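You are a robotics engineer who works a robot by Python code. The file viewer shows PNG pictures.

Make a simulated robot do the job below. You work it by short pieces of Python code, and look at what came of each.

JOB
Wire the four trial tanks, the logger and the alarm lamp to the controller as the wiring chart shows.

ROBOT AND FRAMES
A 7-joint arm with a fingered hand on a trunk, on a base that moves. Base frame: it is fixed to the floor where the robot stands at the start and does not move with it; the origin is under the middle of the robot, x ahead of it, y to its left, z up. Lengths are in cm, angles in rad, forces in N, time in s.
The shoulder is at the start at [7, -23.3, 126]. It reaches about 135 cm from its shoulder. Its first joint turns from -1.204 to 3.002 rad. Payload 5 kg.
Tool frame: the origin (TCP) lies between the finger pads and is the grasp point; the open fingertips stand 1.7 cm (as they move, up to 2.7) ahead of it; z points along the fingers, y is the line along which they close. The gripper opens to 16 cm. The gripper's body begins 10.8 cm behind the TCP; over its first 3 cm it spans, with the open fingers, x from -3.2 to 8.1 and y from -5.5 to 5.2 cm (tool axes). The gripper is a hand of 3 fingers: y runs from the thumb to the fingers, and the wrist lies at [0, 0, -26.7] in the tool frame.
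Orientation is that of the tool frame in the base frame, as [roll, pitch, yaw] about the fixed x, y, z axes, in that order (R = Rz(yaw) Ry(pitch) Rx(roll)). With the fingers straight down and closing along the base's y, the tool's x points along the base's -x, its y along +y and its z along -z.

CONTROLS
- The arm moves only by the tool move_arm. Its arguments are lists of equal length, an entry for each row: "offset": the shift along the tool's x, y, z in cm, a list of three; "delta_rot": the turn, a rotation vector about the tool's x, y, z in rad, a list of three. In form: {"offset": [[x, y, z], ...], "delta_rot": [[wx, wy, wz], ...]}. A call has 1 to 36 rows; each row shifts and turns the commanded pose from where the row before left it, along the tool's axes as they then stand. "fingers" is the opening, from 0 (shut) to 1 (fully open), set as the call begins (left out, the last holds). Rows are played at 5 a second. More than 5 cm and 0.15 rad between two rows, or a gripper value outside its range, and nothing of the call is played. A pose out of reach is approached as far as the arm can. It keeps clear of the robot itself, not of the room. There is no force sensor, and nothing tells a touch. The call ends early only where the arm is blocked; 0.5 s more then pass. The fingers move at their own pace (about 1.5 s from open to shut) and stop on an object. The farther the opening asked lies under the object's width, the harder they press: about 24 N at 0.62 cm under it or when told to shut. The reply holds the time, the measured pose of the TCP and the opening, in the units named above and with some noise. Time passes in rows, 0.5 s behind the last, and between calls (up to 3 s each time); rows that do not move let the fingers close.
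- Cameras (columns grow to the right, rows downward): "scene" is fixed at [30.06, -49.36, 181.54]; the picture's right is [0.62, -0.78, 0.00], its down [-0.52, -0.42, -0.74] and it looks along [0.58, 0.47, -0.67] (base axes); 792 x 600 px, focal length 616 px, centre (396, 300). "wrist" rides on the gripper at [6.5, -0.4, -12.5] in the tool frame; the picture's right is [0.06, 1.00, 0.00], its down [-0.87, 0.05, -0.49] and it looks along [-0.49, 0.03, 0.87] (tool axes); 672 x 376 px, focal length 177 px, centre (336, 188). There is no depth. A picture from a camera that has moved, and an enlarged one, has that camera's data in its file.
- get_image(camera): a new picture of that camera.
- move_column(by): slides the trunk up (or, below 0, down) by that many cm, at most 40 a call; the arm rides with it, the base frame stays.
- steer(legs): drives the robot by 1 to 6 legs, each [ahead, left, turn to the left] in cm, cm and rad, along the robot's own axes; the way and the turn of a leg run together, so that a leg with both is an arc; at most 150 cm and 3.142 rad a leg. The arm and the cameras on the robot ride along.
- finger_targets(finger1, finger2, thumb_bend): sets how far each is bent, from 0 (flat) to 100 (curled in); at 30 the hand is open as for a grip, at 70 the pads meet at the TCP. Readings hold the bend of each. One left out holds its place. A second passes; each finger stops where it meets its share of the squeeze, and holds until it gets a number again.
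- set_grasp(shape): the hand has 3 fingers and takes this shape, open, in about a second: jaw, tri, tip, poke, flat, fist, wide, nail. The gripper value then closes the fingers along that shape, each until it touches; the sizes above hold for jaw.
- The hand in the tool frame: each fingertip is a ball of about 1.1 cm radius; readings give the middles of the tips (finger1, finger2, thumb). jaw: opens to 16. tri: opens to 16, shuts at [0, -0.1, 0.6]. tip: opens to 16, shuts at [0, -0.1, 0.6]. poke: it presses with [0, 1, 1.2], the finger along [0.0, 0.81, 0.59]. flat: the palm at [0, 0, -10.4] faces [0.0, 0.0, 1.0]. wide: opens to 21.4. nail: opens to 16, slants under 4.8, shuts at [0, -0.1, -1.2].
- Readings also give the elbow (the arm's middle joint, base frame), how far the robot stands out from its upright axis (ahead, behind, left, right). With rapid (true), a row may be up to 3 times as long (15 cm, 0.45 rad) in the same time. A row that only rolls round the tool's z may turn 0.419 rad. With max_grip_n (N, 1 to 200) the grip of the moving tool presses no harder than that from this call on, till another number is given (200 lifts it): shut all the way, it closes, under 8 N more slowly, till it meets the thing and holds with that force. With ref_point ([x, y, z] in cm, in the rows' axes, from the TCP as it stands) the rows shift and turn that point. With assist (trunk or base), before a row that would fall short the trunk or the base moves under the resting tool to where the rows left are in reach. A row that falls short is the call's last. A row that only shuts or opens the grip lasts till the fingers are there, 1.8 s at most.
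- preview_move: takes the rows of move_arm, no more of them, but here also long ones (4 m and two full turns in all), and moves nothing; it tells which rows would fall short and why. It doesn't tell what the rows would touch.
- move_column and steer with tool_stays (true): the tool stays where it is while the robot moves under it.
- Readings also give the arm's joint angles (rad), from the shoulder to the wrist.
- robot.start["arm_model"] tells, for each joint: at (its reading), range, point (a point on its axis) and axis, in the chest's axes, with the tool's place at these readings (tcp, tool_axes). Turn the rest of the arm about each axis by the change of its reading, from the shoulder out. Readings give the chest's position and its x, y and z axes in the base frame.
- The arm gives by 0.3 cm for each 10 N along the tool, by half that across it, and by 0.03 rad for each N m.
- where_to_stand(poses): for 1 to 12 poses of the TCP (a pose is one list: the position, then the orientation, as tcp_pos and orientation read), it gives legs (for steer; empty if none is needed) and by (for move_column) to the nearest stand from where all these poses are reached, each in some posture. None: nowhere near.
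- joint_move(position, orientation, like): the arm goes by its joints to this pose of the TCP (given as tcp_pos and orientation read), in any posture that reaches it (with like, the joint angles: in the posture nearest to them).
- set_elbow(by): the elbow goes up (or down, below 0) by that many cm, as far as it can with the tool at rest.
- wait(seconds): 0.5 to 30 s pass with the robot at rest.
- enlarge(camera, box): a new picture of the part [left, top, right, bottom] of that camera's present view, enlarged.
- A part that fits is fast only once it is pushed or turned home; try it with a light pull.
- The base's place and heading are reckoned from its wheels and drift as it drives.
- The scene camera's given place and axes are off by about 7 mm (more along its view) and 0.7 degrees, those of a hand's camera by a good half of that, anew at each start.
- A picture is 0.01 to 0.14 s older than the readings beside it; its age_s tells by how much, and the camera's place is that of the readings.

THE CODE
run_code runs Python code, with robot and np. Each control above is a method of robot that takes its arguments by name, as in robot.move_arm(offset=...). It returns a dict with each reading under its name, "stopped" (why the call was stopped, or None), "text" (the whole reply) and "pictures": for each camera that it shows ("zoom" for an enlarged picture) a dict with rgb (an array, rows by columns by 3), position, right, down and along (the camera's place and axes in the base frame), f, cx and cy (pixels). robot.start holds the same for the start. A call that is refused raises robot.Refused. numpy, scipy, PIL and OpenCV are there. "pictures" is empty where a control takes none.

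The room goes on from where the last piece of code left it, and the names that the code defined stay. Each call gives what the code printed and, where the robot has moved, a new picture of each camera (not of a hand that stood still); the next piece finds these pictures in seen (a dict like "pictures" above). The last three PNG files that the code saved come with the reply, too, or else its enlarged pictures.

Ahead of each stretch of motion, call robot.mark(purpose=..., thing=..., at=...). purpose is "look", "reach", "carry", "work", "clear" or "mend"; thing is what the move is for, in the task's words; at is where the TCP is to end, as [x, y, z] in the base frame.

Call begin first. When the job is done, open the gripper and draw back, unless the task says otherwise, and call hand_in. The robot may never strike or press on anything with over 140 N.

Request:
begin()

```text
The code runs in /workdir/runs/start0.
clock: 0.0
tcp_pos: [51.06, 34.95, 119.66]
orientation: [3.141, -0.002, 3.139]
grip_width: 16.0
shape: jaw
bend: [30.0, 30.0, 30.0]
fingertips: [[1.49, 8.98, 0.67], [-1.5, 9.01, 0.63], [0.04, -9.25, 0.51]]
joint angles: [2.161, -0.201, -1.525, 1.609, -1.461, 0.569, 1.855]
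elbow: [51.95, -8.24, 156.25]
trunk travel left (down, up): [-65.0, 29.0]
robot x, y, heading: [-0.2, -0.02, -0.005]
stands out: [61.9, 28.0, 45.3, 31.5]
chest position: [0.49, 0.01, 126.01]
chest axes: [[1.0, 0.0, -0.004], [0.0, 1.0, 0.0001], [0.004, -0.0001, 1.0]]
at 0 s; pictures: scene, wrist
```

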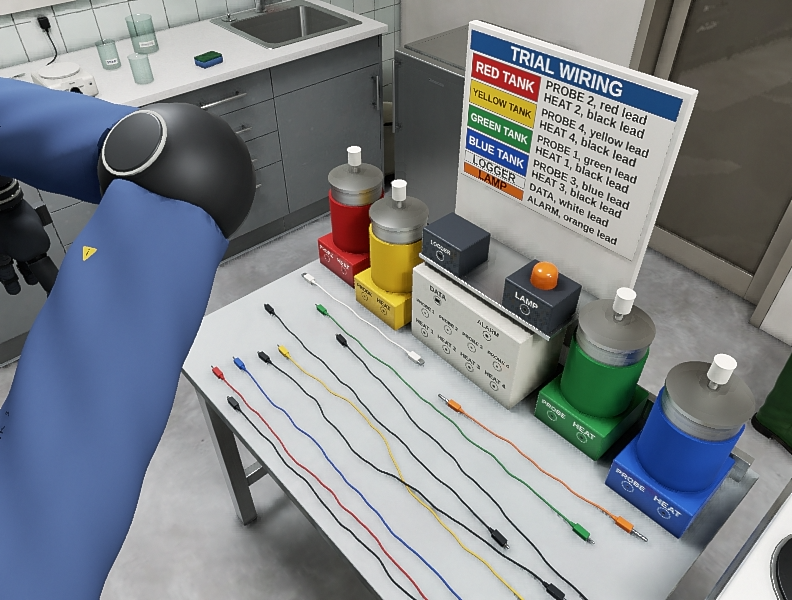

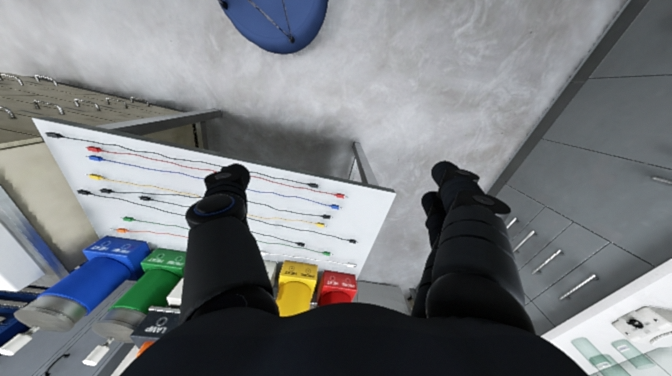

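```python
import json
from PIL import Image
st=robot.start
print(st.keys())
for k,v in st.items():
    if k not in('pictures','text'): print(k,v)
for c,p in st['pictures'].items():
    print(c,{k:v for k,v in p.items() if k!='rgb'})
def zoom(cam,box,name):
    r=robot.enlarge(camera=cam,box=box)
    p=r['pictures']['zoom']
    Image.fromarray(p['rgb']).save(name)
    print(p['rgb'].shape,{k:v for k,v in p.items() if k!='rgb'})
    return p
z1=zoom('scene',[450,10,710,270],'z1.png')
z2=zoom('scene',[400,230,580,410],'z2.png')
z3=zoom('scene',[290,210,430,340],'z3.png')
```

```text
dict_keys(['stopped', 'text', 'clock', 'tcp_pos', 'orientation', 'grip_width', 'shape', 'bend', 'fingertips', 'joint angles', 'elbow', 'trunk travel left (down, up)', 'robot x, y, heading', 'stands out', 'chest position', 'chest axes', 'pictures', 'arm_model'])
stopped None
clock 0.0
tcp_pos [51.06, 34.95, 119.66]
orientation [3.141, -0.002, 3.139]
grip_width 16.0
shape jaw
bend [30.0, 30.0, 30.0]
fingertips [[1.49, 8.98, 0.67], [-1.5, 9.01, 0.63], [0.04, -9.25, 0.51]]
joint angles [2.161, -0.201, -1.525, 1.609, -1.461, 0.569, 1.855]
elbow [51.95, -8.24, 156.25]
trunk travel left (down, up) [-65.0, 29.0]
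robot x, y, heading [-0.2, -0.02, -0.005]
stands out [61.9, 28.0, 45.3, 31.5]
chest position [0.49, 0.01, 126.01]
chest axes [[1.0, 0.0, -0.004], [0.0, 1.0, 0.0001], [0.004, -0.0001, 1.0]]
arm_model {'at': [2.16037, -0.20054, -1.52489, 1.60902, -1.46084, 0.56985, 1.85528], 'range': [[-1.15192, 2.96706], [-0.40143, 2.56563], [-2.56563, 2.56563], [0.03491, 2.51327], [-1.46608, 1.46608], [-2.00713, 2.00713], [-3.00197, 3.00197]], 'point': [[6.5, -14.52, 0.08], [6.5, -23.31, 0.08], [20.19, -19.96, 9.32], [51.4, -8.43, 30.58], [45.04, 33.63, 28.64], [49.97, 35.05, 20.74], [50.01, 35.05, 15.24]], 'axis': [[0.0, -1.0, 0.0001], [0.5593, -0.0001, -0.829], [0.8124, 0.1992, 0.5481], [-0.5511, -0.045, 0.8332], [0.8045, 0.2364, 0.5449], [-0.2807, 0.9598, -0.0021], [0.0068, -0.0002, -1.0]], 'slides': [False, False, False, False, False, False, False], 'tcp': [50.15, 35.05, -5.93], 'tool_axes': [[-1.0, 0.0, -0.0068], [0.0, 1.0, -0.0002], [0.0068, -0.0002, -1.0]]}
scene {'position': array([ 30.06, -49.36, 181.54]), 'right': array([ 0.6242, -0.7813,  0.    ]), 'down': array([-0.5212, -0.4164, -0.7449]), 'along': array([ 0.582 ,  0.465 , -0.6671]), 'f': 616.4, 'cx': 396.0, 'cy': 300.0, 'age_s': 0.072}
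wrist {'position': array([ 44.63,  34.66, 132.21]), 'right': array([-6.230e-02,  9.981e-01, -8.000e-04]), 'down': array([0.8696, 0.0547, 0.4907]), 'along': array([ 0.4897,  0.0299, -0.8714]), 'f': 177.3, 'cx': 336.0, 'cy': 188.0, 'age_s': 0.03}
(600, 792, 3) {'position': array([ 30.06, -49.36, 181.54]), 'right': array([ 0.6242, -0.7813,  0.    ]), 'down': array([-0.5212, -0.4164, -0.7449]), 'along': array([ 0.582 ,  0.465 , -0.6671]), 'f': 1422.6, 'cx': -28.6, 'cy': 669.2, 'age_s': 0.072}
(600, 792, 3) {'position': array([ 30.06, -49.36, 181.54]), 'right': array([ 0.6242, -0.7813,  0.    ]), 'down': array([-0.5212, -0.4164, -0.7449]), 'along': array([ 0.582 ,  0.465 , -0.6671]), 'f': 2054.8, 'cx': 82.7, 'cy': 233.3, 'age_s': 0.072}
(600, 792, 3) {'position': array([ 30.06, -49.36, 181.54]), 'right': array([ 0.6242, -0.7813,  0.    ]), 'down': array([-0.5212, -0.4164, -0.7449]), 'along': array([ 0.582 ,  0.465 , -0.6671]), 'f': 2845.1, 'cx': 562.2, 'cy': 415.4, 'age_s': 0.072}
at 0 s; pictures: z1.png, z2.png, z3.png
```

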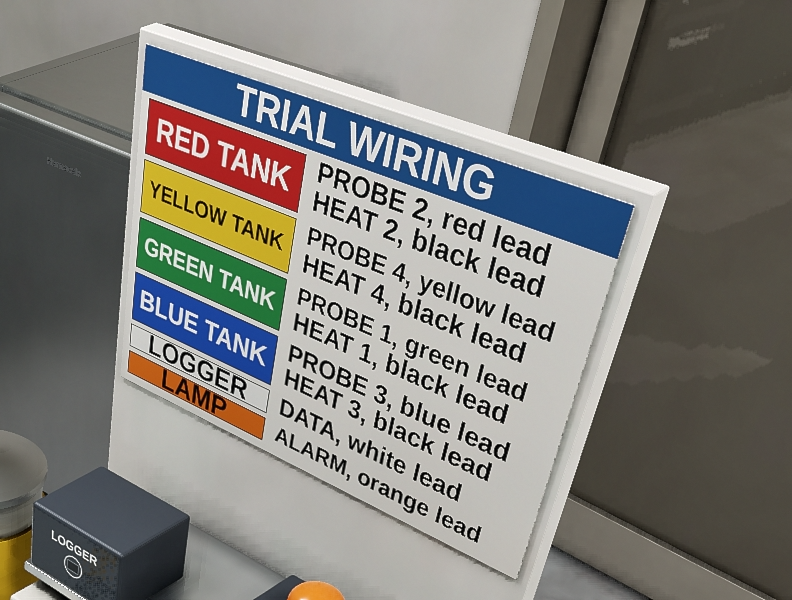

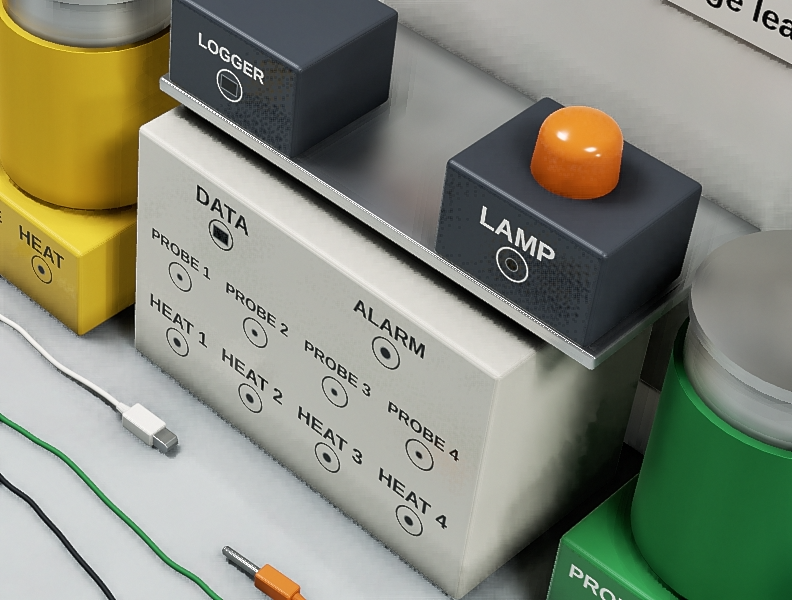

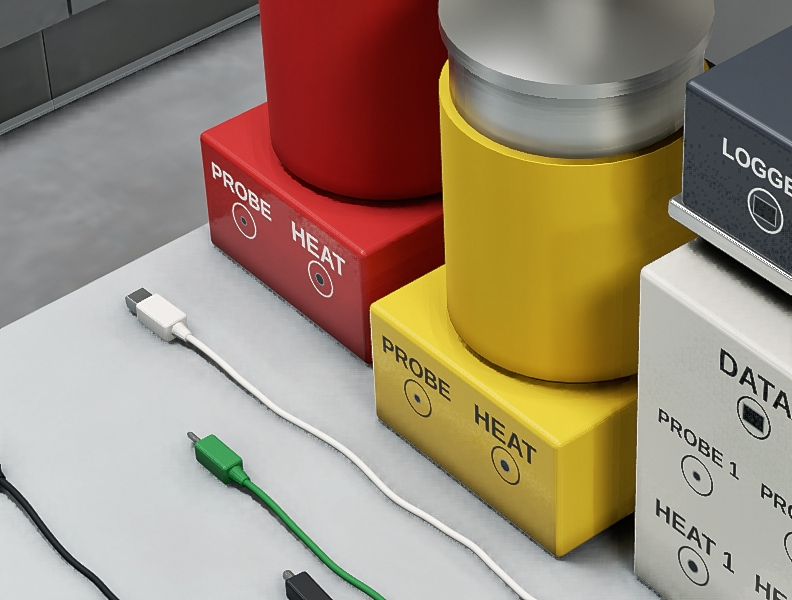

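```python
z4=zoom('scene',[195,285,327,425],'z4.png')
z5=zoom('scene',[470,490,670,600],'z5.png')
z6=zoom('scene',[525,380,705,550],'z6.png')
```

```text
(600, 792, 3) {'position': array([ 30.06, -49.36, 181.54]), 'right': array([ 0.6242, -0.7813,  0.    ]), 'down': array([-0.5212, -0.4164, -0.7449]), 'along': array([ 0.582 ,  0.465 , -0.6671]), 'f': 2641.9, 'cx': 974.6, 'cy': 64.3, 'age_s': 0.072}
(600, 792, 3) {'position': array([ 30.06, -49.36, 181.54]), 'right': array([ 0.6242, -0.7813,  0.    ]), 'down': array([-0.5212, -0.4164, -0.7449]), 'along': array([ 0.582 ,  0.465 , -0.6671]), 'f': 2441.1, 'cx': -293.0, 'cy': -588.0, 'age_s': 0.072}
(600, 792, 3) {'position': array([ 30.06, -49.36, 181.54]), 'right': array([ 0.6242, -0.7813,  0.    ]), 'down': array([-0.5212, -0.4164, -0.7449]), 'along': array([ 0.582 ,  0.465 , -0.6671]), 'f': 2175.7, 'cx': -376.9, 'cy': -282.4, 'age_s': 0.072}
at 0 s; pictures: z4.png, z5.png, z6.png
```

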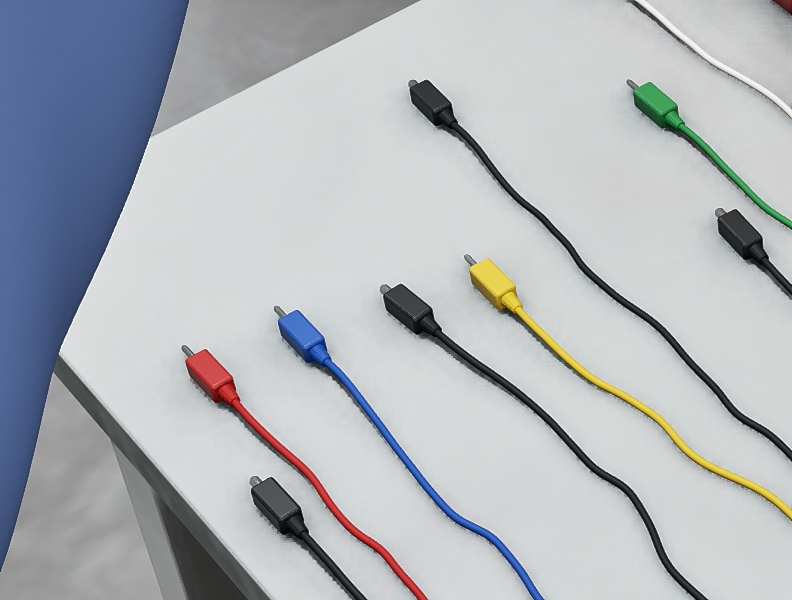

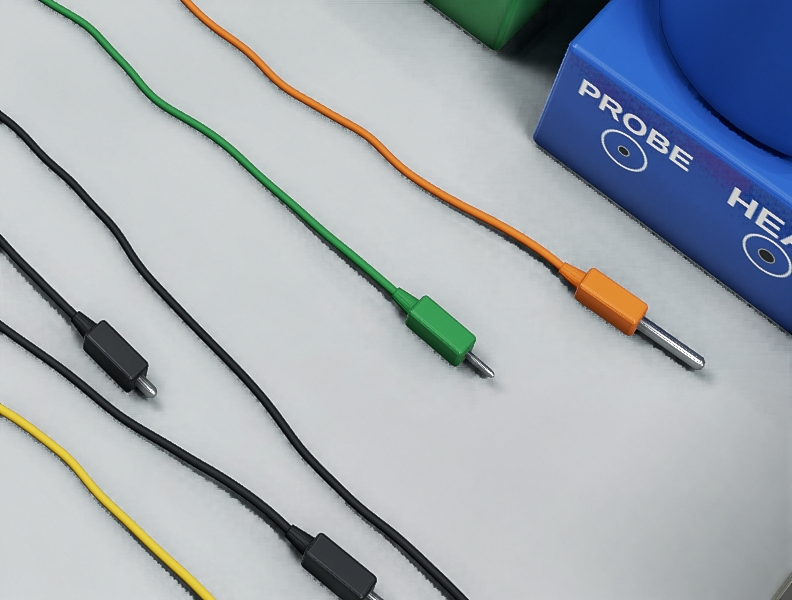

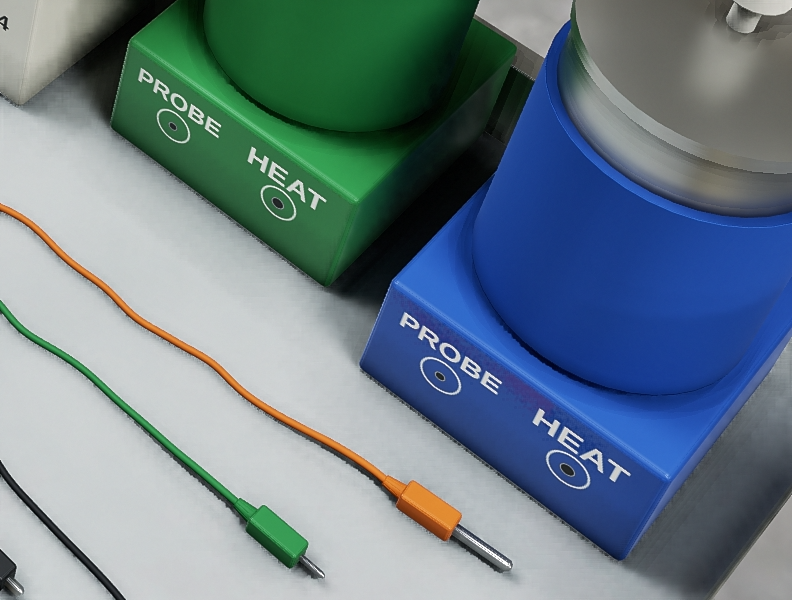

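```python
w1=zoom('wrist',[20,100,220,280],'w1.png')
w2=zoom('wrist',[220,150,420,320],'w2.png')
z7=zoom('scene',[400,340,510,430],'z7.png')
```

```text
(376, 672, 3) {'position': array([ 44.63,  34.66, 132.21]), 'right': array([-6.230e-02,  9.981e-01, -8.000e-04]), 'down': array([0.8696, 0.0547, 0.4907]), 'along': array([ 0.4897,  0.0299, -0.8714]), 'f': 370.3, 'cx': 701.9, 'cy': 183.8, 'age_s': 0.03}
(376, 672, 3) {'position': array([ 44.63,  34.66, 132.21]), 'right': array([-6.230e-02,  9.981e-01, -8.000e-04]), 'down': array([0.8696, 0.0547, 0.4907]), 'along': array([ 0.4897,  0.0299, -0.8714]), 'f': 392.1, 'cx': 371.4, 'cy': 84.0, 'age_s': 0.03}
(600, 792, 3) {'position': array([ 30.06, -49.36, 181.54]), 'right': array([ 0.6242, -0.7813,  0.    ]), 'down': array([-0.5212, -0.4164, -0.7449]), 'along': array([ 0.582 ,  0.465 , -0.6671]), 'f': 4109.6, 'cx': 2.7, 'cy': -266.7, 'age_s': 0.072}
at 0 s; pictures: w1.png, w2.png, z7.png
```

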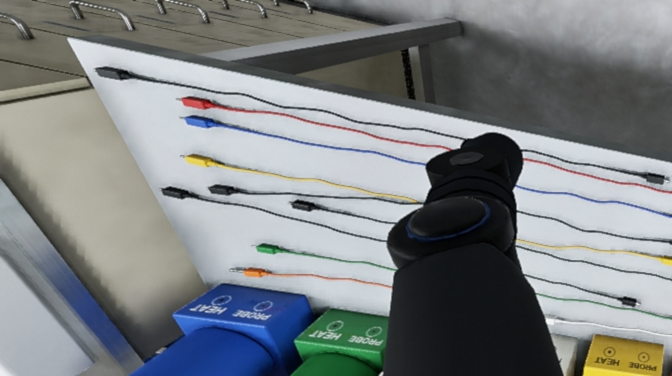

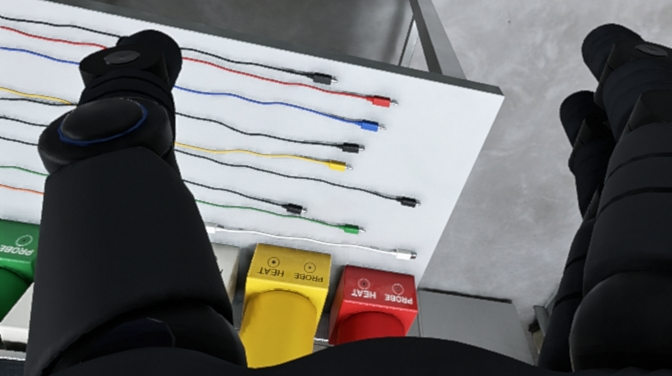

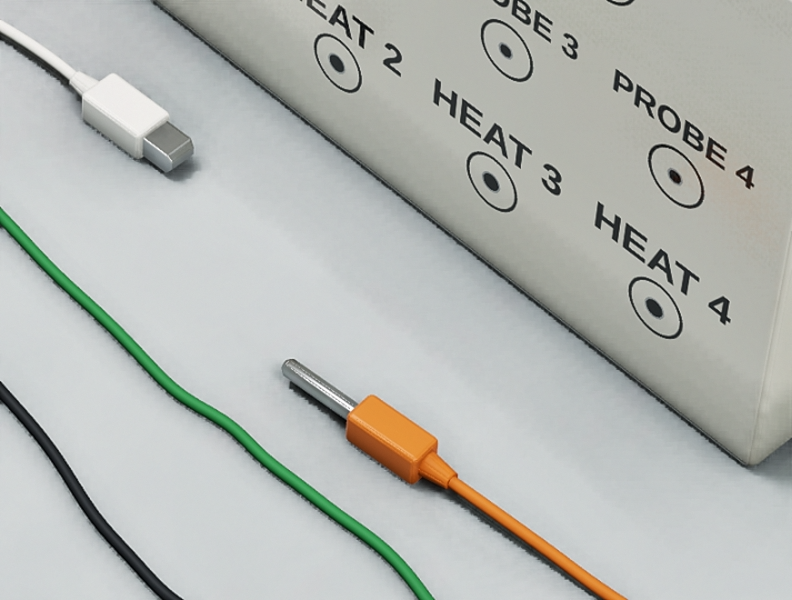

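```python
def ray(p,uv):
    d=np.array(p['along'])+(uv[0]-p['cx'])/p['f']*np.array(p['right'])+(uv[1]-p['cy'])/p['f']*np.array(p['down'])
    return np.array(p['position'],float),d/np.linalg.norm(d)
def tri(obs):
    A=np.zeros((3,3));b=np.zeros(3)
    for p,uv in obs:
        o,d=ray(p,uv);M=np.eye(3)-np.outer(d,d);A+=M;b+=M@o
    X=np.linalg.solve(A,b)
    e=[np.linalg.norm(np.cross(X-ray(p,uv)[0],ray(p,uv)[1])) for p,uv in obs]
    return X,np.round(e,2)
def proj(p,X):
    v=np.array(X,float)-p['position'];z=v@p['along']
    return np.array([p['cx']+p['f']*(v@p['right'])/z,p['cy']+p['f']*(v@p['down'])/z])
def onz(p,uv,z):
    o,d=ray(p,uv);return o+d*(z-o[2])/d[2]
np.set_printoptions(precision=2,suppress=True,linewidth=150)
pairs={'redL':[(z4,(211,376)),(w2,(381,101))],'blueL':[(z4,(301,335)),(w2,(369,125))],'blk1L':[(z4,(275,503)),(w2,(322,78))],
'blk2L':[(z4,(408,308)),(w2,(351,147))],'yelL':[(z4,(492,283)),(w2,(337,165))],'blk3L':[(z4,(431,102)),(w2,(408,201))],'blk4L':[(z4,(739,233)),(w2,(294,208))],
'grnL':[(z4,(655,104)),(w2,(351,229))],'whiL':[(z3,(161,317)),(w2,(402,255))],
'redP':[(z3,(244,220)),(w2,(398,289))],'redH':[(z3,(320,279)),(w2,(363,284))],'yelP':[(z3,(417,398)),(w2,(310,267))],'yelH':[(z3,(505,465)),(w2,(273,262))],
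'grnR':[(z5,(440,330)),(w1,(268,249))],'orR':[(z5,(610,301)),(w1,(254,272))],'blk4R':[(z5,(115,354)),(w1,(302,206))],'blk2R':[(z5,(338,568)),(w1,(221,190))],
'bluP':[(z6,(440,376)),(w1,(263,306))],'bluH':[(z6,(568,470)),(w1,(221,300))],'grnP':[(z6,(173,126)),(w1,(375,331))],'grnH':[(z6,(278,203)),(w1,(335,326))],
'corner':[(z4,(58,352)),(w2,(503,96))]}
for k,o in pairs.items(): print(k,*tri(o))
```

```text
redL [76.83 38.08 79.08] [0.58 0.58]
blueL [81.42 36.44 79.36] [0.54 0.54]
blk1L [73.25 28.8  79.3 ] [0.47 0.47]
blk2L [86.28 33.65 79.21] [0.53 0.53]
yelL [90.18 31.36 79.44] [0.54 0.54]
blk3L [97.87 44.52 79.51] [0.59 0.59]
blk4L [101.03  23.56  79.54] [0.53 0.53]
grnL [105.67  34.31  79.7 ] [0.65 0.65]
whiL [111.88  44.68  80.15] [0.77 0.77]
redP [118.49  44.33  83.1 ] [0.73 0.73]
redH [117.1   37.23  83.27] [0.71 0.71]
yelP [113.19  26.77  82.87] [0.61 0.61]
yelH [111.96  19.74  83.01] [0.6 0.6]
grnR [ 92.39 -41.31  79.34] [0.39 0.39]
orR [ 98.24 -46.65  79.45] [0.33 0.33]
blk4R [ 82.37 -30.7   79.45] [0.38 0.38]
blk2R [ 80.13 -42.72  79.38] [0.3 0.3]
bluP [103.38 -44.22  82.8 ] [0.38 0.38]
bluH [102.33 -51.25  82.79] [0.34 0.34]
grnP [109.28 -25.97  82.64] [0.44 0.44]
grnH [108.04 -32.98  82.82] [0.45 0.45]
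corner [82.31 63.42 61.73] [2.78 2.78]
at 0 s; pictures: none, as the robot has not moved
```

```python
import cv2
def z6x(cam,uv,k=6):
    W,H=(792,600) if cam=='scene' else (672,376)
    w,h=W/k,H/k
    l=min(max(uv[0]-w/2,0),W-w);t=min(max(uv[1]-h/2,0),H-h)
    return robot.enlarge(camera=cam,box=[l,t,l+w,t+h])['pictures']['zoom']
S0=st['pictures']['scene'];W0=st['pictures']['wrist']
def crop(p,uv,half,scale):
    # returns a picture dict
    hx,hy=(half,half) if np.isscalar(half) else half
    l,t=int(round(uv[0]-hx)),int(round(uv[1]-hy))
    M=np.array([[scale,0,(0.5-l)*scale-0.5],[0,scale,(0.5-t)*scale-0.5]],float)
    im=cv2.warpAffine(p['rgb'],M,(int(2*hx*scale),int(2*hy*scale)),flags=cv2.INTER_CUBIC)
    q=dict(p);q['rgb']=im;q['f']=p['f']*scale;q['cx']=(p['cx']-l)*scale;q['cy']=(p['cy']-t)*scale
    return q
def save(p,name): Image.fromarray(p['rgb'] if isinstance(p,dict) else p).save(name)
a=z6x('scene',(600,530));print(a['f'],a['cx'],a['cy'])
c1=crop(a,(430,300),(220,130),3);save(c1,'a.png')
b=z6x('scene',(430,380));c2=crop(b,(410,300),(220,190),3);save(c2,'b.png')
c=z6x('scene',(525,550));c3=crop(c,(400,380),(240,220),2.5);save(c3,'c.png')
```

```text
3698.6 -828.0 -1080.0
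at 0 s; pictures: a.png, b.png, c.png
```

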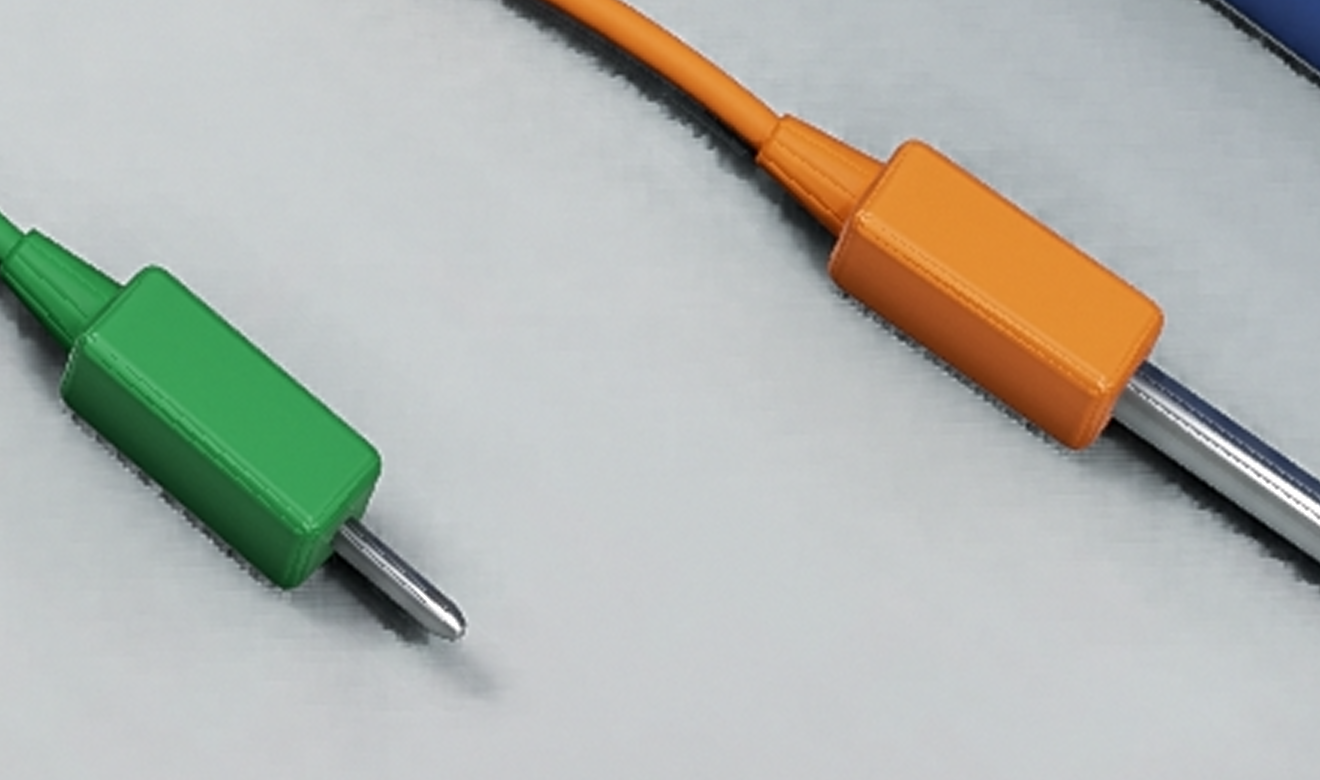

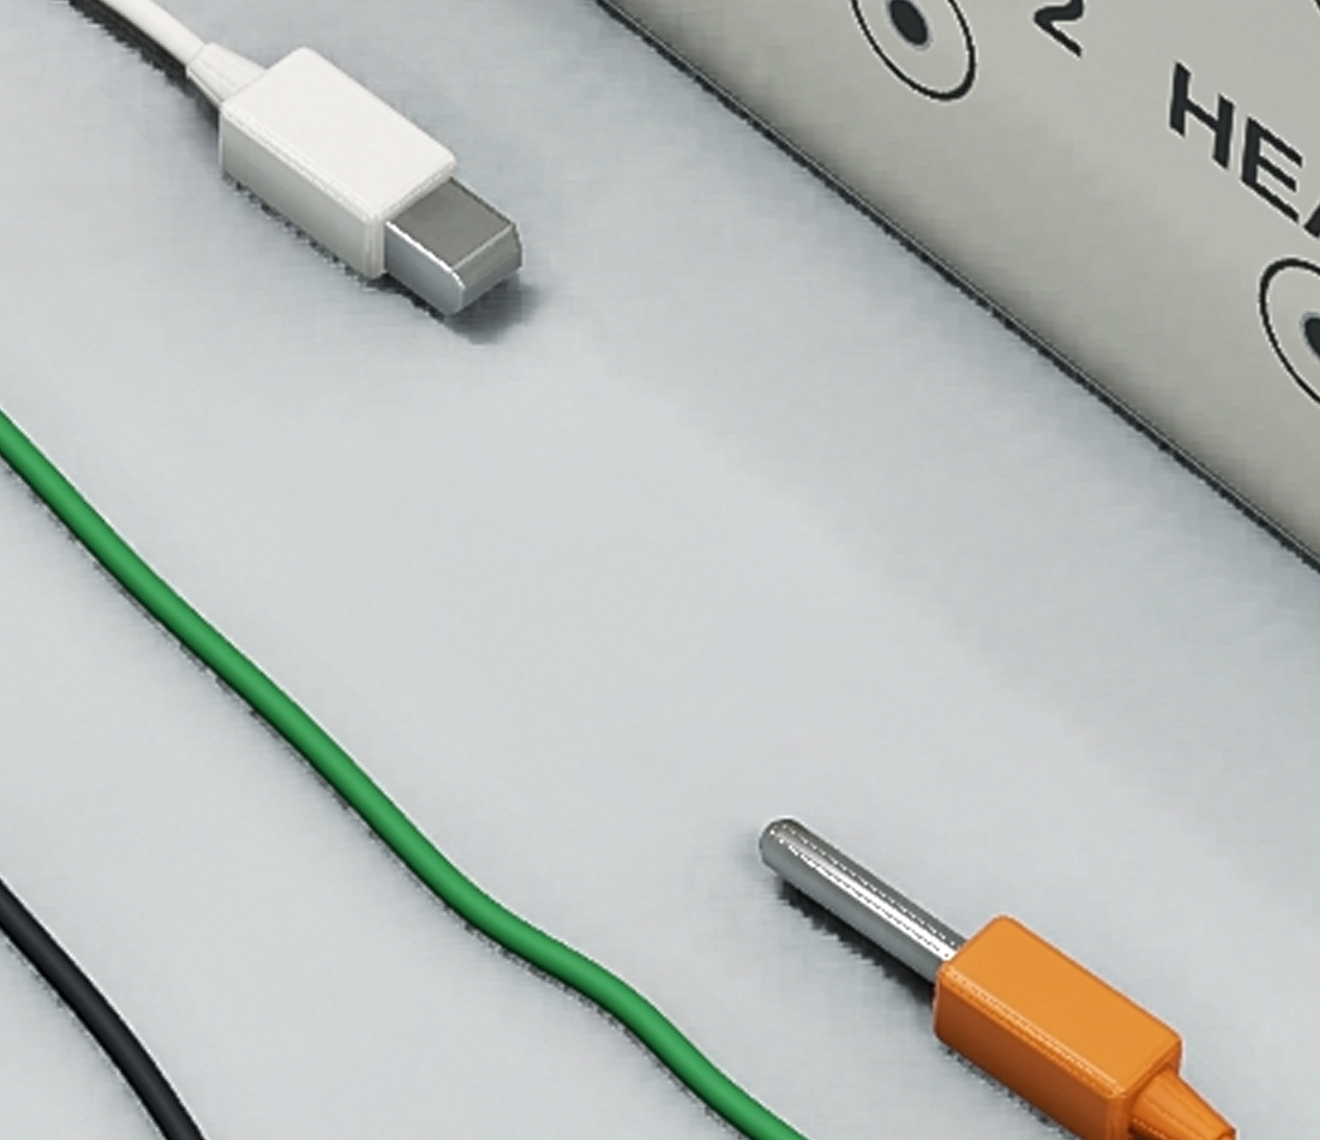

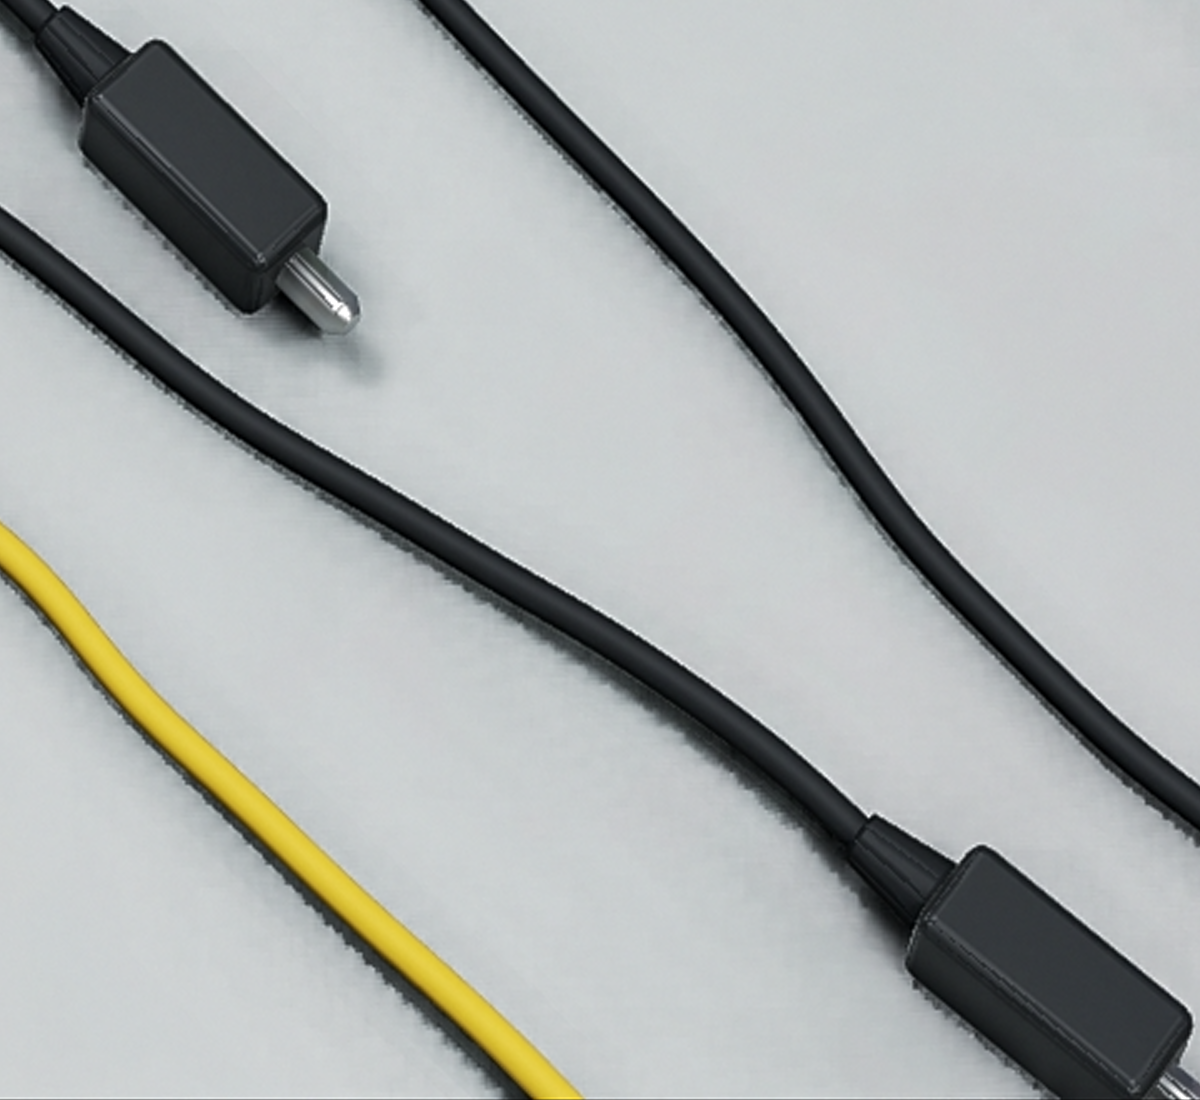

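```python
def to_full(p,uv,P): # pixel in p -> pixel in P (same camera)
    return np.array([(uv[0]-p['cx'])/p['f']*P['f']+P['cx'],(uv[1]-p['cy'])/p['f']*P['f']+P['cy']])
sock0={'RP':(z3,(244,220)),'RH':(z3,(320,279)),'YP':(z3,(417,398)),'YH':(z3,(505,465)),'GP':(z6,(173,126)),'GH':(z6,(278,203)),'BP':(z6,(440,376)),'BH':(z6,(568,470)),
'P1':(z2,(180,276)),'P2':(z2,(255,332)),'P3':(z2,(334,392)),'P4':(z2,(419,455)),'H1':(z2,(177,343)),'H2':(z2,(249,398)),'H3':(z2,(327,458)),'H4':(z2,(409,521)),
'DATA':(z2,(221,234)),'ALARM':(z2,(386,353)),'LOG':(z2,(229,85)),'LAMP':(z2,(512,264))}
sockpix={k:to_full(p,uv,S0) for k,(p,uv) in sock0.items()}
SZ={};tiles=[]
for k,uv in sockpix.items():
    p=z6x('scene',uv);SZ[k]=p
    t=crop(p,to_full(S0,uv,p),48,2.5)['rgb'].copy()
    cv2.putText(t,k,(4,20),0,0.7,(255,0,255),2);tiles.append(t)
save(np.vstack([np.hstack(tiles[i*5:i*5+5]) for i in range(4)]),'a.png')
```

```text
at 0 s; pictures: a.png
```

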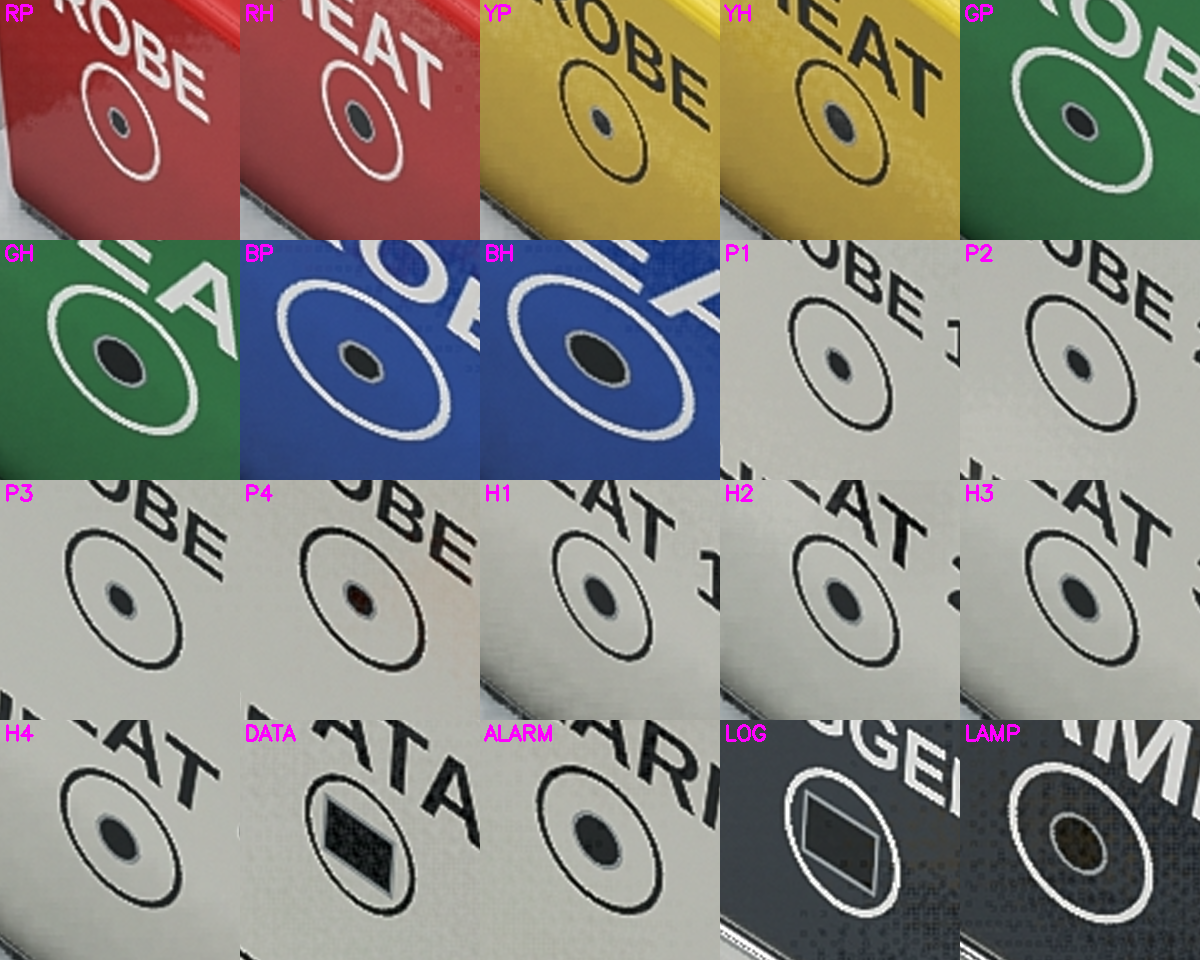

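```python
lib=r'''
import numpy as np, cv2
from scipy.spatial.transform import Rotation as Rot
from scipy.optimize import least_squares
from scipy.ndimage import map_coordinates, gaussian_filter
def projN(p,X):
    v=np.asarray(X,float)-p['position'];z=v@p['along']
    return np.stack([p['cx']+p['f']*(v@p['right'])/z,p['cy']+p['f']*(v@p['down'])/z],-1)
def samp(im,uv):
    uv=np.asarray(uv)
    if im.ndim==2: return map_coordinates(im,[uv[...,1]-0.5,uv[...,0]-0.5],order=1,mode='nearest')
    return np.stack([samp(im[...,i],uv) for i in range(im.shape[2])],-1)
def faceaxes(yaw):
    n=np.array([np.cos(yaw),np.sin(yaw),0]);l=np.array([-np.sin(yaw),np.cos(yaw),0]);return n,l,np.array([0,0,1.])
def ringfit(p,C,yaw,bright,r0=1.15,span=0.45,iters=4):
    n,l,u=faceaxes(yaw);g=p['rgb'].astype(float)
    g=g.min(2) if bright else -g.max(2)
    C=np.array(C,float);ang=np.linspace(0,2*np.pi,90,endpoint=False)
    dirs=np.cos(ang)[:,None]*l+np.sin(ang)[:,None]*u
    rr=np.full(90,r0)
    for it in range(iters):
        sp=span if it==0 else 0.25
        ds=np.linspace(-sp,sp,81);st_=ds[1]-ds[0]
        P=C+dirs[:,None,:]*(rr[:,None]+ds)[:,:,None]
        uv=projN(p,P)
        v=samp(g,uv);v=gaussian_filter(v,(0.5,0.02/st_))
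        inside=((uv[...,0]>0)&(uv[...,0]<g.shape[1])&(uv[...,1]>0)&(uv[...,1]<g.shape[0])).all(1)
        k=max(2,int(0.13/st_))
        sc=v[:,k:-k]-np.maximum(v[:,:-2*k],v[:,2*k:])
        j=sc.argmax(1)+k;stg=sc.max(1)
        rad=np.zeros(90)
        for i in range(90):
            w=v[i,j[i]-k:j[i]+k+1];w=np.clip(w-(w.max()+max(w[0],w[-1]))/2,0,None)+1e-9
            rad[i]=rr[i]+(w@ds[j[i]-k:j[i]+k+1])/w.sum()
        ok=(stg>max(6,0.4*np.percentile(stg,80)))&inside
        if ok.sum()<20: return None
        A=np.c_[np.ones(90),np.cos(ang),np.sin(ang)]
        if ok.sum()>75: A=np.c_[A,np.cos(2*ang),np.sin(2*ang)]
        x0=np.zeros(A.shape[1]);x0[0]=np.median(rad[ok])
        s=least_squares(lambda x:A[ok]@x-rad[ok],x0,loss='cauchy',f_scale=0.03 if it<2 else 0.015).x
        res=A@s-rad;good=ok&(abs(res)<0.04)
        C=C+s[1]*l+s[2]*u
        rr=s[0]+(A[:,3:]@s[3:] if len(s)>3 else np.zeros(90))
    return dict(C=C,uv=projN(p,C),r=s[0],ell=s[3:],n=int(good.sum()),rms=float(np.sqrt(np.mean(res[good]**2))) if good.any() else 9)
'''
open('lib.py','w').write(lib);exec(lib)
YAW=-0.167
n_,l_,u_=faceaxes(YAW)
def onplane(p,uv,P0,n):
    o,d=ray(p,uv);return o+d*((np.array(P0)-o)@n)/(d@n)
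BRIGHT={k:(k[0] in 'RGB' or k in('LOG','LAMP')) for k in sockpix}
for k,uv in sockpix.items():
    C=onplane(S0,uv,[109.3,-26,0],n_)
    r=ringfit(SZ[k],C,YAW,BRIGHT[k])
    print(k,r['C'],'lat %.2f'%(r['C']@l_),'r %.3f'%r['r'],r['ell'].round(3),r['n'],'%.3f'%r['rms'])
```

```text
RP [121.74  47.81  78.44] lat 67.39 r 1.101 [-0.01  0.  ] 90 0.004
RH [120.54  40.68  78.41] lat 60.15 r 1.098 [-0.01  0.  ] 90 0.003
YP [119.12  32.24  74.91] lat 51.59 r 1.148 [-0.01 -0.  ] 90 0.005
YH [117.86  24.77  74.96] lat 44.02 r 1.142 [-0.01 -0.  ] 90 0.005
GP [109.3  -26.01  81.94] lat -7.48 r 1.077 [-0. -0.] 90 0.002
GH [108.12 -33.03  82.04] lat -14.59 r 1.072 [-0.01 -0.  ] 90 0.002
BP [106.25 -44.1   78.32] lat -25.83 r 1.119 [-0.   -0.01] 90 0.003
BH [105.02 -51.39  78.55] lat -33.22 r 1.112 [-0.01 -0.01] 90 0.002
P1 [115.4   10.2   84.49] lat 29.24 r 1.094 [-0.01  0.01] 90 0.003
P2 [114.19   3.01  84.43] lat 21.95 r 1.096 [-0.    0.01] 90 0.003
P3 [112.98  -4.17  84.37] lat 14.67 r 1.098 [-0.01  0.01] 90 0.002
P4 [111.77 -11.37  84.31] lat 7.36 r 1.100 [-0.    0.01] 90 0.003
H1 [115.4   10.18  78.15] lat 29.22 r 1.100 [-0.01  0.01] 90 0.003
H2 [114.19   2.99  78.08] lat 21.93 r 1.102 [-0.01  0.01] 90 0.003
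H3 [112.98  -4.2   78.01] lat 14.64 r 1.103 [-0.01  0.01] 90 0.003
H4 [111.76 -11.4   77.94] lat 7.34 r 1.105 [-0.01  0.01] 90 0.003
DATA [114.8    6.64  90.78] lat 25.63 r 1.098 [-0.01  0.01] 90 0.003
ALARM [112.38  -7.74  90.68] lat 11.04 r 1.103 [-0.01  0.01] 90 0.003
LOG [114.81   6.68 103.23] lat 25.67 r 1.071 [ 0. -0.] 90 0.004
LAMP [111.09 -15.39 103.5 ] lat 3.29 r 1.068 [-0. -0.] 90 0.003
at 0 s; pictures: none, as the robot has not moved
```

```python
SOCK={}
grp={'R':['RP','RH'],'Y':['YP','YH'],'G':['GP','GH'],'B':['BP','BH'],'C':['P1','P2','P3','P4','H1','H2','H3','H4','DATA','ALARM'],'LOG':['LOG'],'LAMP':['LAMP']}
RF={}
for k,uv in sockpix.items():
    RF[k]=ringfit(SZ[k],onplane(S0,uv,[109.3,-26,0],n_),YAW,BRIGHT[k])
for g,ks in grp.items():
    s=1.06/np.mean([RF[k]['r'] for k in ks])
    for k in ks:
        SOCK[k]=S0['position']+(RF[k]['C']-S0['position'])*s
        print(k,SOCK[k],'n %.2f l %.2f'%(SOCK[k]@n_,SOCK[k]@l_))
def topdown(p,z,x0=50,x1=135,y0=-75,y1=65,s=8):
    xs=np.arange(x1,x0,-1/s);ys=np.arange(y1,y0,-1/s)
    X,Y=np.meshgrid(xs,ys,indexing='ij');P=np.stack([X,Y,np.full_like(X,z)],-1)
    uv=projN(p,P).astype(np.float32)-0.5
    im=cv2.remap(p['rgb'],uv[...,0],uv[...,1],cv2.INTER_CUBIC)
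    for x in range(int(np.ceil(x0/10)*10),int(x1)+1,10):
        r=int((x1-x)*s);cv2.line(im,(0,r),(12,r),(255,0,255),1);cv2.putText(im,str(x),(14,r+4),0,0.4,(255,0,255),1)
    for y in range(int(np.ceil(y0/10)*10),int(y1)+1,10):
        c=int((y1-y)*s);cv2.line(im,(c,im.shape[0]-12),(c,im.shape[0]),(255,0,255),1);cv2.putText(im,str(y),(c-10,im.shape[0]-15),0,0.4,(255,0,255),1)
    return im
save(topdown(S0,79),'a.png')
wz=robot.enlarge(camera='wrist',box=[20,100,420,324])['pictures']['zoom']
save(topdown(wz,79,x0=45),'b.png')
```

```text
RP [118.45  44.33  82.14] n 109.44 l 63.40
RH [117.29  37.45  82.11] n 109.44 l 56.43
YP [112.51  26.19  82.82] n 106.60 l 44.53
YH [111.35  19.28  82.86] n 106.60 l 37.52
GP [108.23 -26.32  83.29] n 111.10 l -7.97
GH [107.06 -33.25  83.38] n 111.10 l -14.99
BP [102.45 -44.36  83.47] n 108.40 l -26.72
BH [101.28 -51.29  83.69] n 108.40 l -33.74
P1 [112.31   8.04  88.  ] n 109.41 l 26.60
P2 [111.15   1.12  87.94] n 109.41 l 19.58
P3 [109.98  -5.81  87.88] n 109.41 l 12.56
P4 [108.81 -12.75  87.82] n 109.41 l 5.52
H1 [112.31   8.02  81.89] n 109.41 l 26.58
H2 [111.14   1.1   81.82] n 109.41 l 19.56
H3 [109.98  -5.83  81.76] n 109.41 l 12.53
H4 [108.81 -12.77  81.69] n 109.41 l 5.49
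DATA [111.74   4.61  94.07] n 109.41 l 23.12
ALARM [109.4   -9.25  93.96] n 109.41 l 9.06
LOG [113.96   6.11 104.02] n 111.35 l 24.97
LAMP [110.49 -15.64 104.08] n 111.55 l 2.94
at 0 s; pictures: a.png, b.png
```

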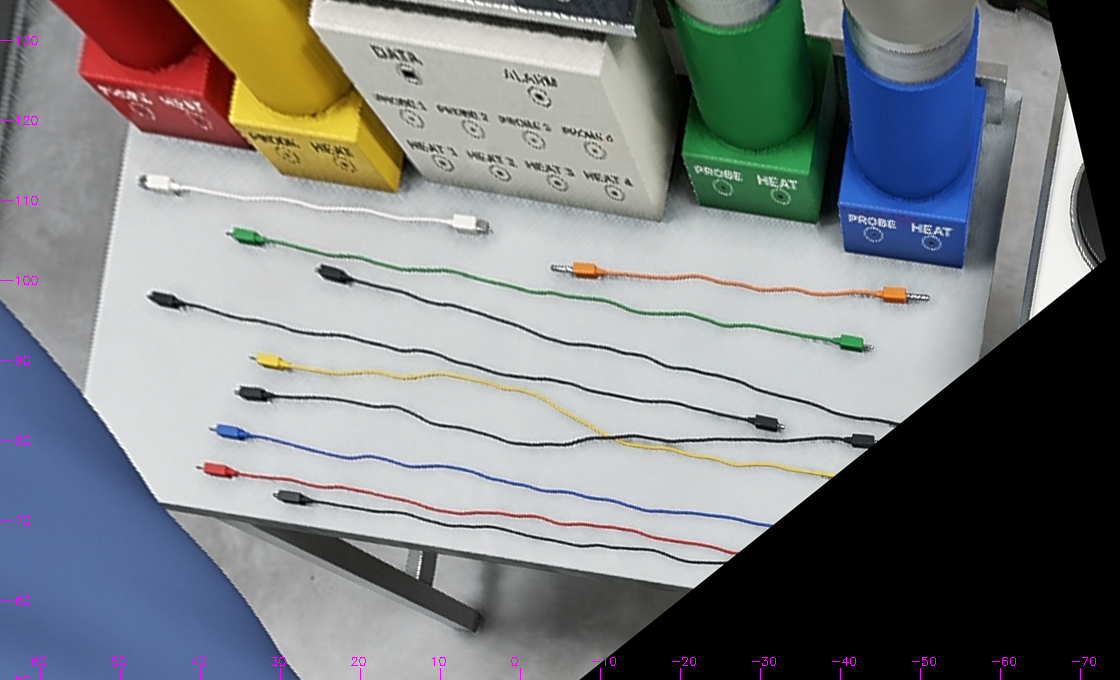

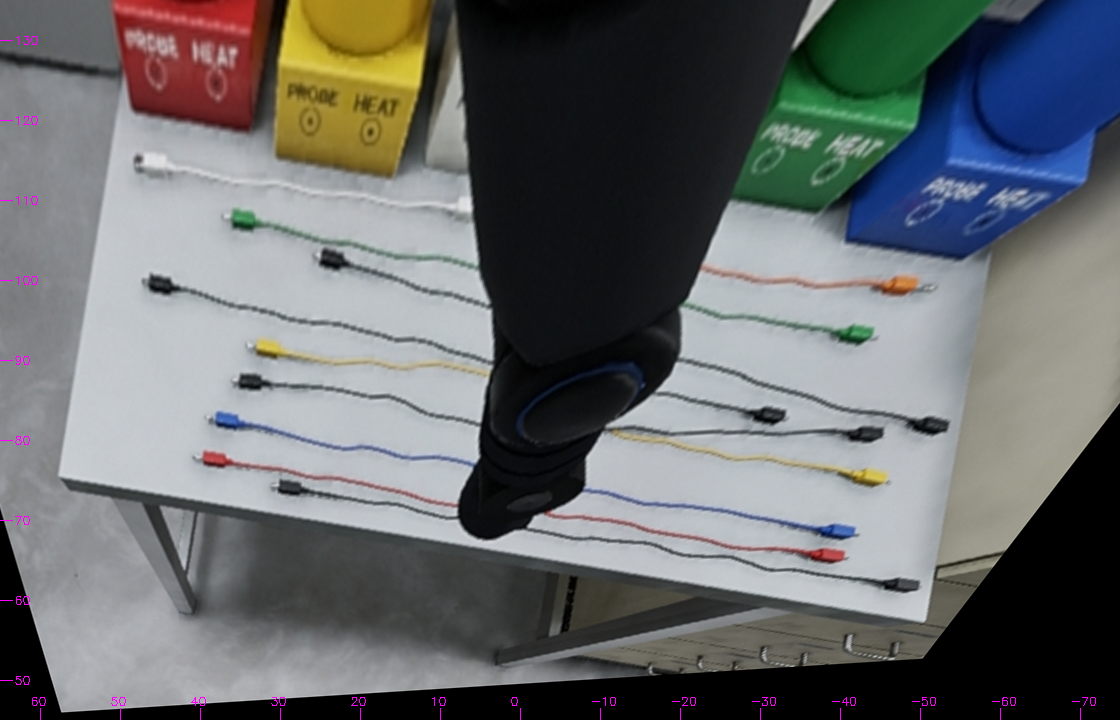

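```python
AM=st['arm_model'];Q0=np.array(AM['at']);QR=np.array(AM['range']);PT=np.array(AM['point']);AX=np.array(AM['axis']);AX/=np.linalg.norm(AX,axis=1)[:,None]
T0p=np.array(AM['tcp']);T0R=Rot.from_matrix(np.array(AM['tool_axes']).T).as_matrix()
def rodr(a,t):
    K=np.array([[0,-a[2],a[1]],[a[2],0,-a[0]],[-a[1],a[0],0]]);return np.eye(3)+np.sin(t)*K+(1-np.cos(t))*K@K
def fk(q):
    R=np.eye(3);t=np.zeros(3);pts=[];axs=[]
    for i in range(7):
        pts.append(R@PT[i]+t);axs.append(R@AX[i])
        Ri=rodr(AX[i],q[i]-Q0[i]);t=R@(PT[i]-Ri@PT[i])+t;R=R@Ri
    return R@T0p+t,R@T0R,np.array(pts),np.array(axs)
def Rg(psi,th,roll=0):
    a=np.array([np.cos(psi),np.sin(psi),0]);y=np.array([-np.sin(psi),np.cos(psi),0]);u=np.array([0,0,1.])
    z=np.sin(th)*a-np.cos(th)*u;x=np.cross(y,z)
    return rodr(a,roll)@np.c_[x,y,z]
QM=QR.mean(1);QH=(QR[:,1]-QR[:,0])/2
def ik(P,R,q0,it=60,ns=0.15):
    q=np.array(q0,float)
    for k in range(it):
        p,Rq,pts,axs=fk(q)
        e=np.r_[(P-p)/40,Rot.from_matrix(R@Rq.T).as_rotvec()]
        J=np.vstack([np.cross(axs,p-pts).T/40,axs.T])
        Jp=J.T@np.linalg.inv(J@J.T+1e-4*np.eye(6))
        g=-((q-QM)/QH)**3/QH
        dq=Jp@e+(np.eye(7)-Jp@J)@g*(ns if k<it-8 else 0)*4
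        m=abs(dq).max()
        q=np.clip(q+dq*min(1,0.3/max(m,1e-9)),QR[:,0],QR[:,1])
    p,Rq,pts,axs=fk(q)
    return q,np.linalg.norm(P-p)+20*np.linalg.norm(Rot.from_matrix(R@Rq.T).as_rotvec()),np.minimum(q-QR[:,0],QR[:,1]-q).min(),pts
th=np.radians(28)
poses={'wL':([112,44.7,80],YAW+np.pi/2),'bBL':([97.8,44.5,80],YAW+np.pi/2),'rL':([76.5,38,80],YAW+np.pi/2),'oL':([101,-8,80],YAW+np.pi/2),'bDR':([61.5,-47.5,80],YAW-np.pi/2),'oR':([98,-47,80],YAW-np.pi/2),'bAR':([81,-51,80],YAW-np.pi/2),
 'RP':(SOCK['RP']-2*n_,YAW),'BH':(SOCK['BH']-2*n_,YAW),'H2':(SOCK['H2']-2*n_,YAW),'LOG':(SOCK['LOG']-2*n_,YAW),'LAMP':(SOCK['LAMP']-2*n_,YAW)}
def evalstand(x,y,h,zc,verbose=False):
    Rb=rodr([0,0,1],h);c=np.array([x+0.5,y,zc]);out=[]
    qs=ik(Rb.T@(poses['H2'][0]-c),Rb.T@Rg(YAW,th),[1.2,0.3,-0.8,1.3,-0.5,0.5,0.5])[0]
    for k,(P,psi) in poses.items():
        q,e,m,pts=ik(Rb.T@(np.array(P)-c),Rb.T@Rg(psi,th),qs,it=40)
        out.append(m if e<0.3 else -e/10)
        if verbose: print(k,q,'%.2f %.2f'%(e,m),'elbow',Rb@pts[3]+c)
    return np.array(out)
for (x,y) in [(20,10),(25,15),(25,25),(30,15)]:
  for h in (0,YAW):
    for zc in (116,126,140):
        print(x,y,h,zc,evalstand(x,y,h,zc))
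pl=[list(map(float,P))+list(Rot.from_matrix(Rg(psi,th)).as_euler('xyz')) for P,psi in poses.values()]
print(robot.where_to_stand(poses=pl)['text'])
```

```text
20 10 0 116 [ 0.33  0.46  0.49  0.46 -1.34  0.07  0.    0.01  0.29  0.31  0.28  0.24]
20 10 0 126 [ 0.31  0.45  0.54  0.51 -0.34  0.09  0.03  0.04  0.44  0.32  0.3   0.27]
20 10 0 140 [0.23 0.43 0.55 0.57 0.02 0.11 0.09 0.06 0.65 0.36 0.31 0.31]
20 10 -0.167 116 [ 0.08  0.25  0.41  0.5   0.    0.11  0.08 -2.38  0.34  0.33  0.31  0.3 ]
20 10 -0.167 126 [ 0.05  0.25  0.42  0.53  0.    0.11  0.11 -1.72  0.44  0.33  0.31  0.32]
20 10 -0.167 140 [-0.78  0.22  0.45  0.56  0.11  0.11  0.13 -2.01  0.59  0.36  0.32  0.35]
25 15 0 116 [ 0.48  0.55  0.33  0.44 -3.09  0.04 -0.46  0.15  0.29  0.3   0.28  0.2 ]
25 15 0 126 [ 0.47  0.55  0.4   0.49 -1.58  0.07 -0.12  0.17  0.48  0.32  0.29  0.23]
25 15 0 140 [ 0.42  0.55  0.55  0.57 -0.11  0.11  0.07  0.19  0.71  0.36  0.31  0.29]
25 15 -0.167 116 [ 0.25  0.37  0.41  0.48 -0.71  0.1   0.06 -0.5   0.33  0.33  0.31  0.28]
25 15 -0.167 126 [ 0.24  0.37  0.48  0.51  0.    0.11  0.08 -0.35  0.45  0.34  0.32  0.31]
25 15 -0.167 140 [0.19 0.36 0.53 0.56 0.05 0.13 0.12 0.02 0.62 0.37 0.33 0.34]
25 25 0 116 [ 0.54  0.54  0.21  0.39  0.06  0.   -0.98  0.24  0.34  0.29  0.25  0.15]
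25 25 0 126 [ 0.55  0.55  0.28  0.46 -0.42  0.04 -0.4   0.23  0.53  0.33  0.28  0.2 ]
25 25 0 140 [0.57 0.58 0.45 0.55 0.13 0.12 0.1  0.24 0.74 0.41 0.31 0.29]
25 25 -0.167 116 [ 0.43  0.54  0.29  0.44 -1.59  0.07  0.    0.14  0.35  0.34  0.31  0.26]
25 25 -0.167 126 [ 0.41  0.54  0.36  0.49 -0.73  0.1   0.04  0.15  0.48  0.36  0.32  0.29]
25 25 -0.167 140 [0.37 0.52 0.53 0.54 0.05 0.13 0.12 0.18 0.65 0.42 0.34 0.35]
30 15 0 116 [ 0.52  0.55  0.25  0.42 -3.2   0.03 -1.04  0.16  0.3   0.3   0.27  0.17]
30 15 0 126 [ 0.51  0.55  0.32  0.49 -1.8   0.05 -0.33  0.17  0.51  0.31  0.29  0.21]
30 15 0 140 [ 0.48  0.56  0.49  0.58 -0.11  0.1   0.04  0.19  0.72  0.35  0.31  0.27]
30 15 -0.167 116 [ 0.31  0.38  0.32  0.47 -1.27  0.1   0.03 -0.2   0.31  0.33  0.31  0.27]
30 15 -0.167 126 [ 0.3   0.38  0.4   0.51 -0.31  0.11  0.05 -0.06  0.45  0.34  0.32  0.29]
30 15 -0.167 140 [0.26 0.39 0.52 0.56 0.02 0.13 0.1  0.05 0.65 0.36 0.33 0.33]
legs: [[30.0, 22.5, 0.0]]
by: 0.0
at 0 s; pictures: scene, wrist
```

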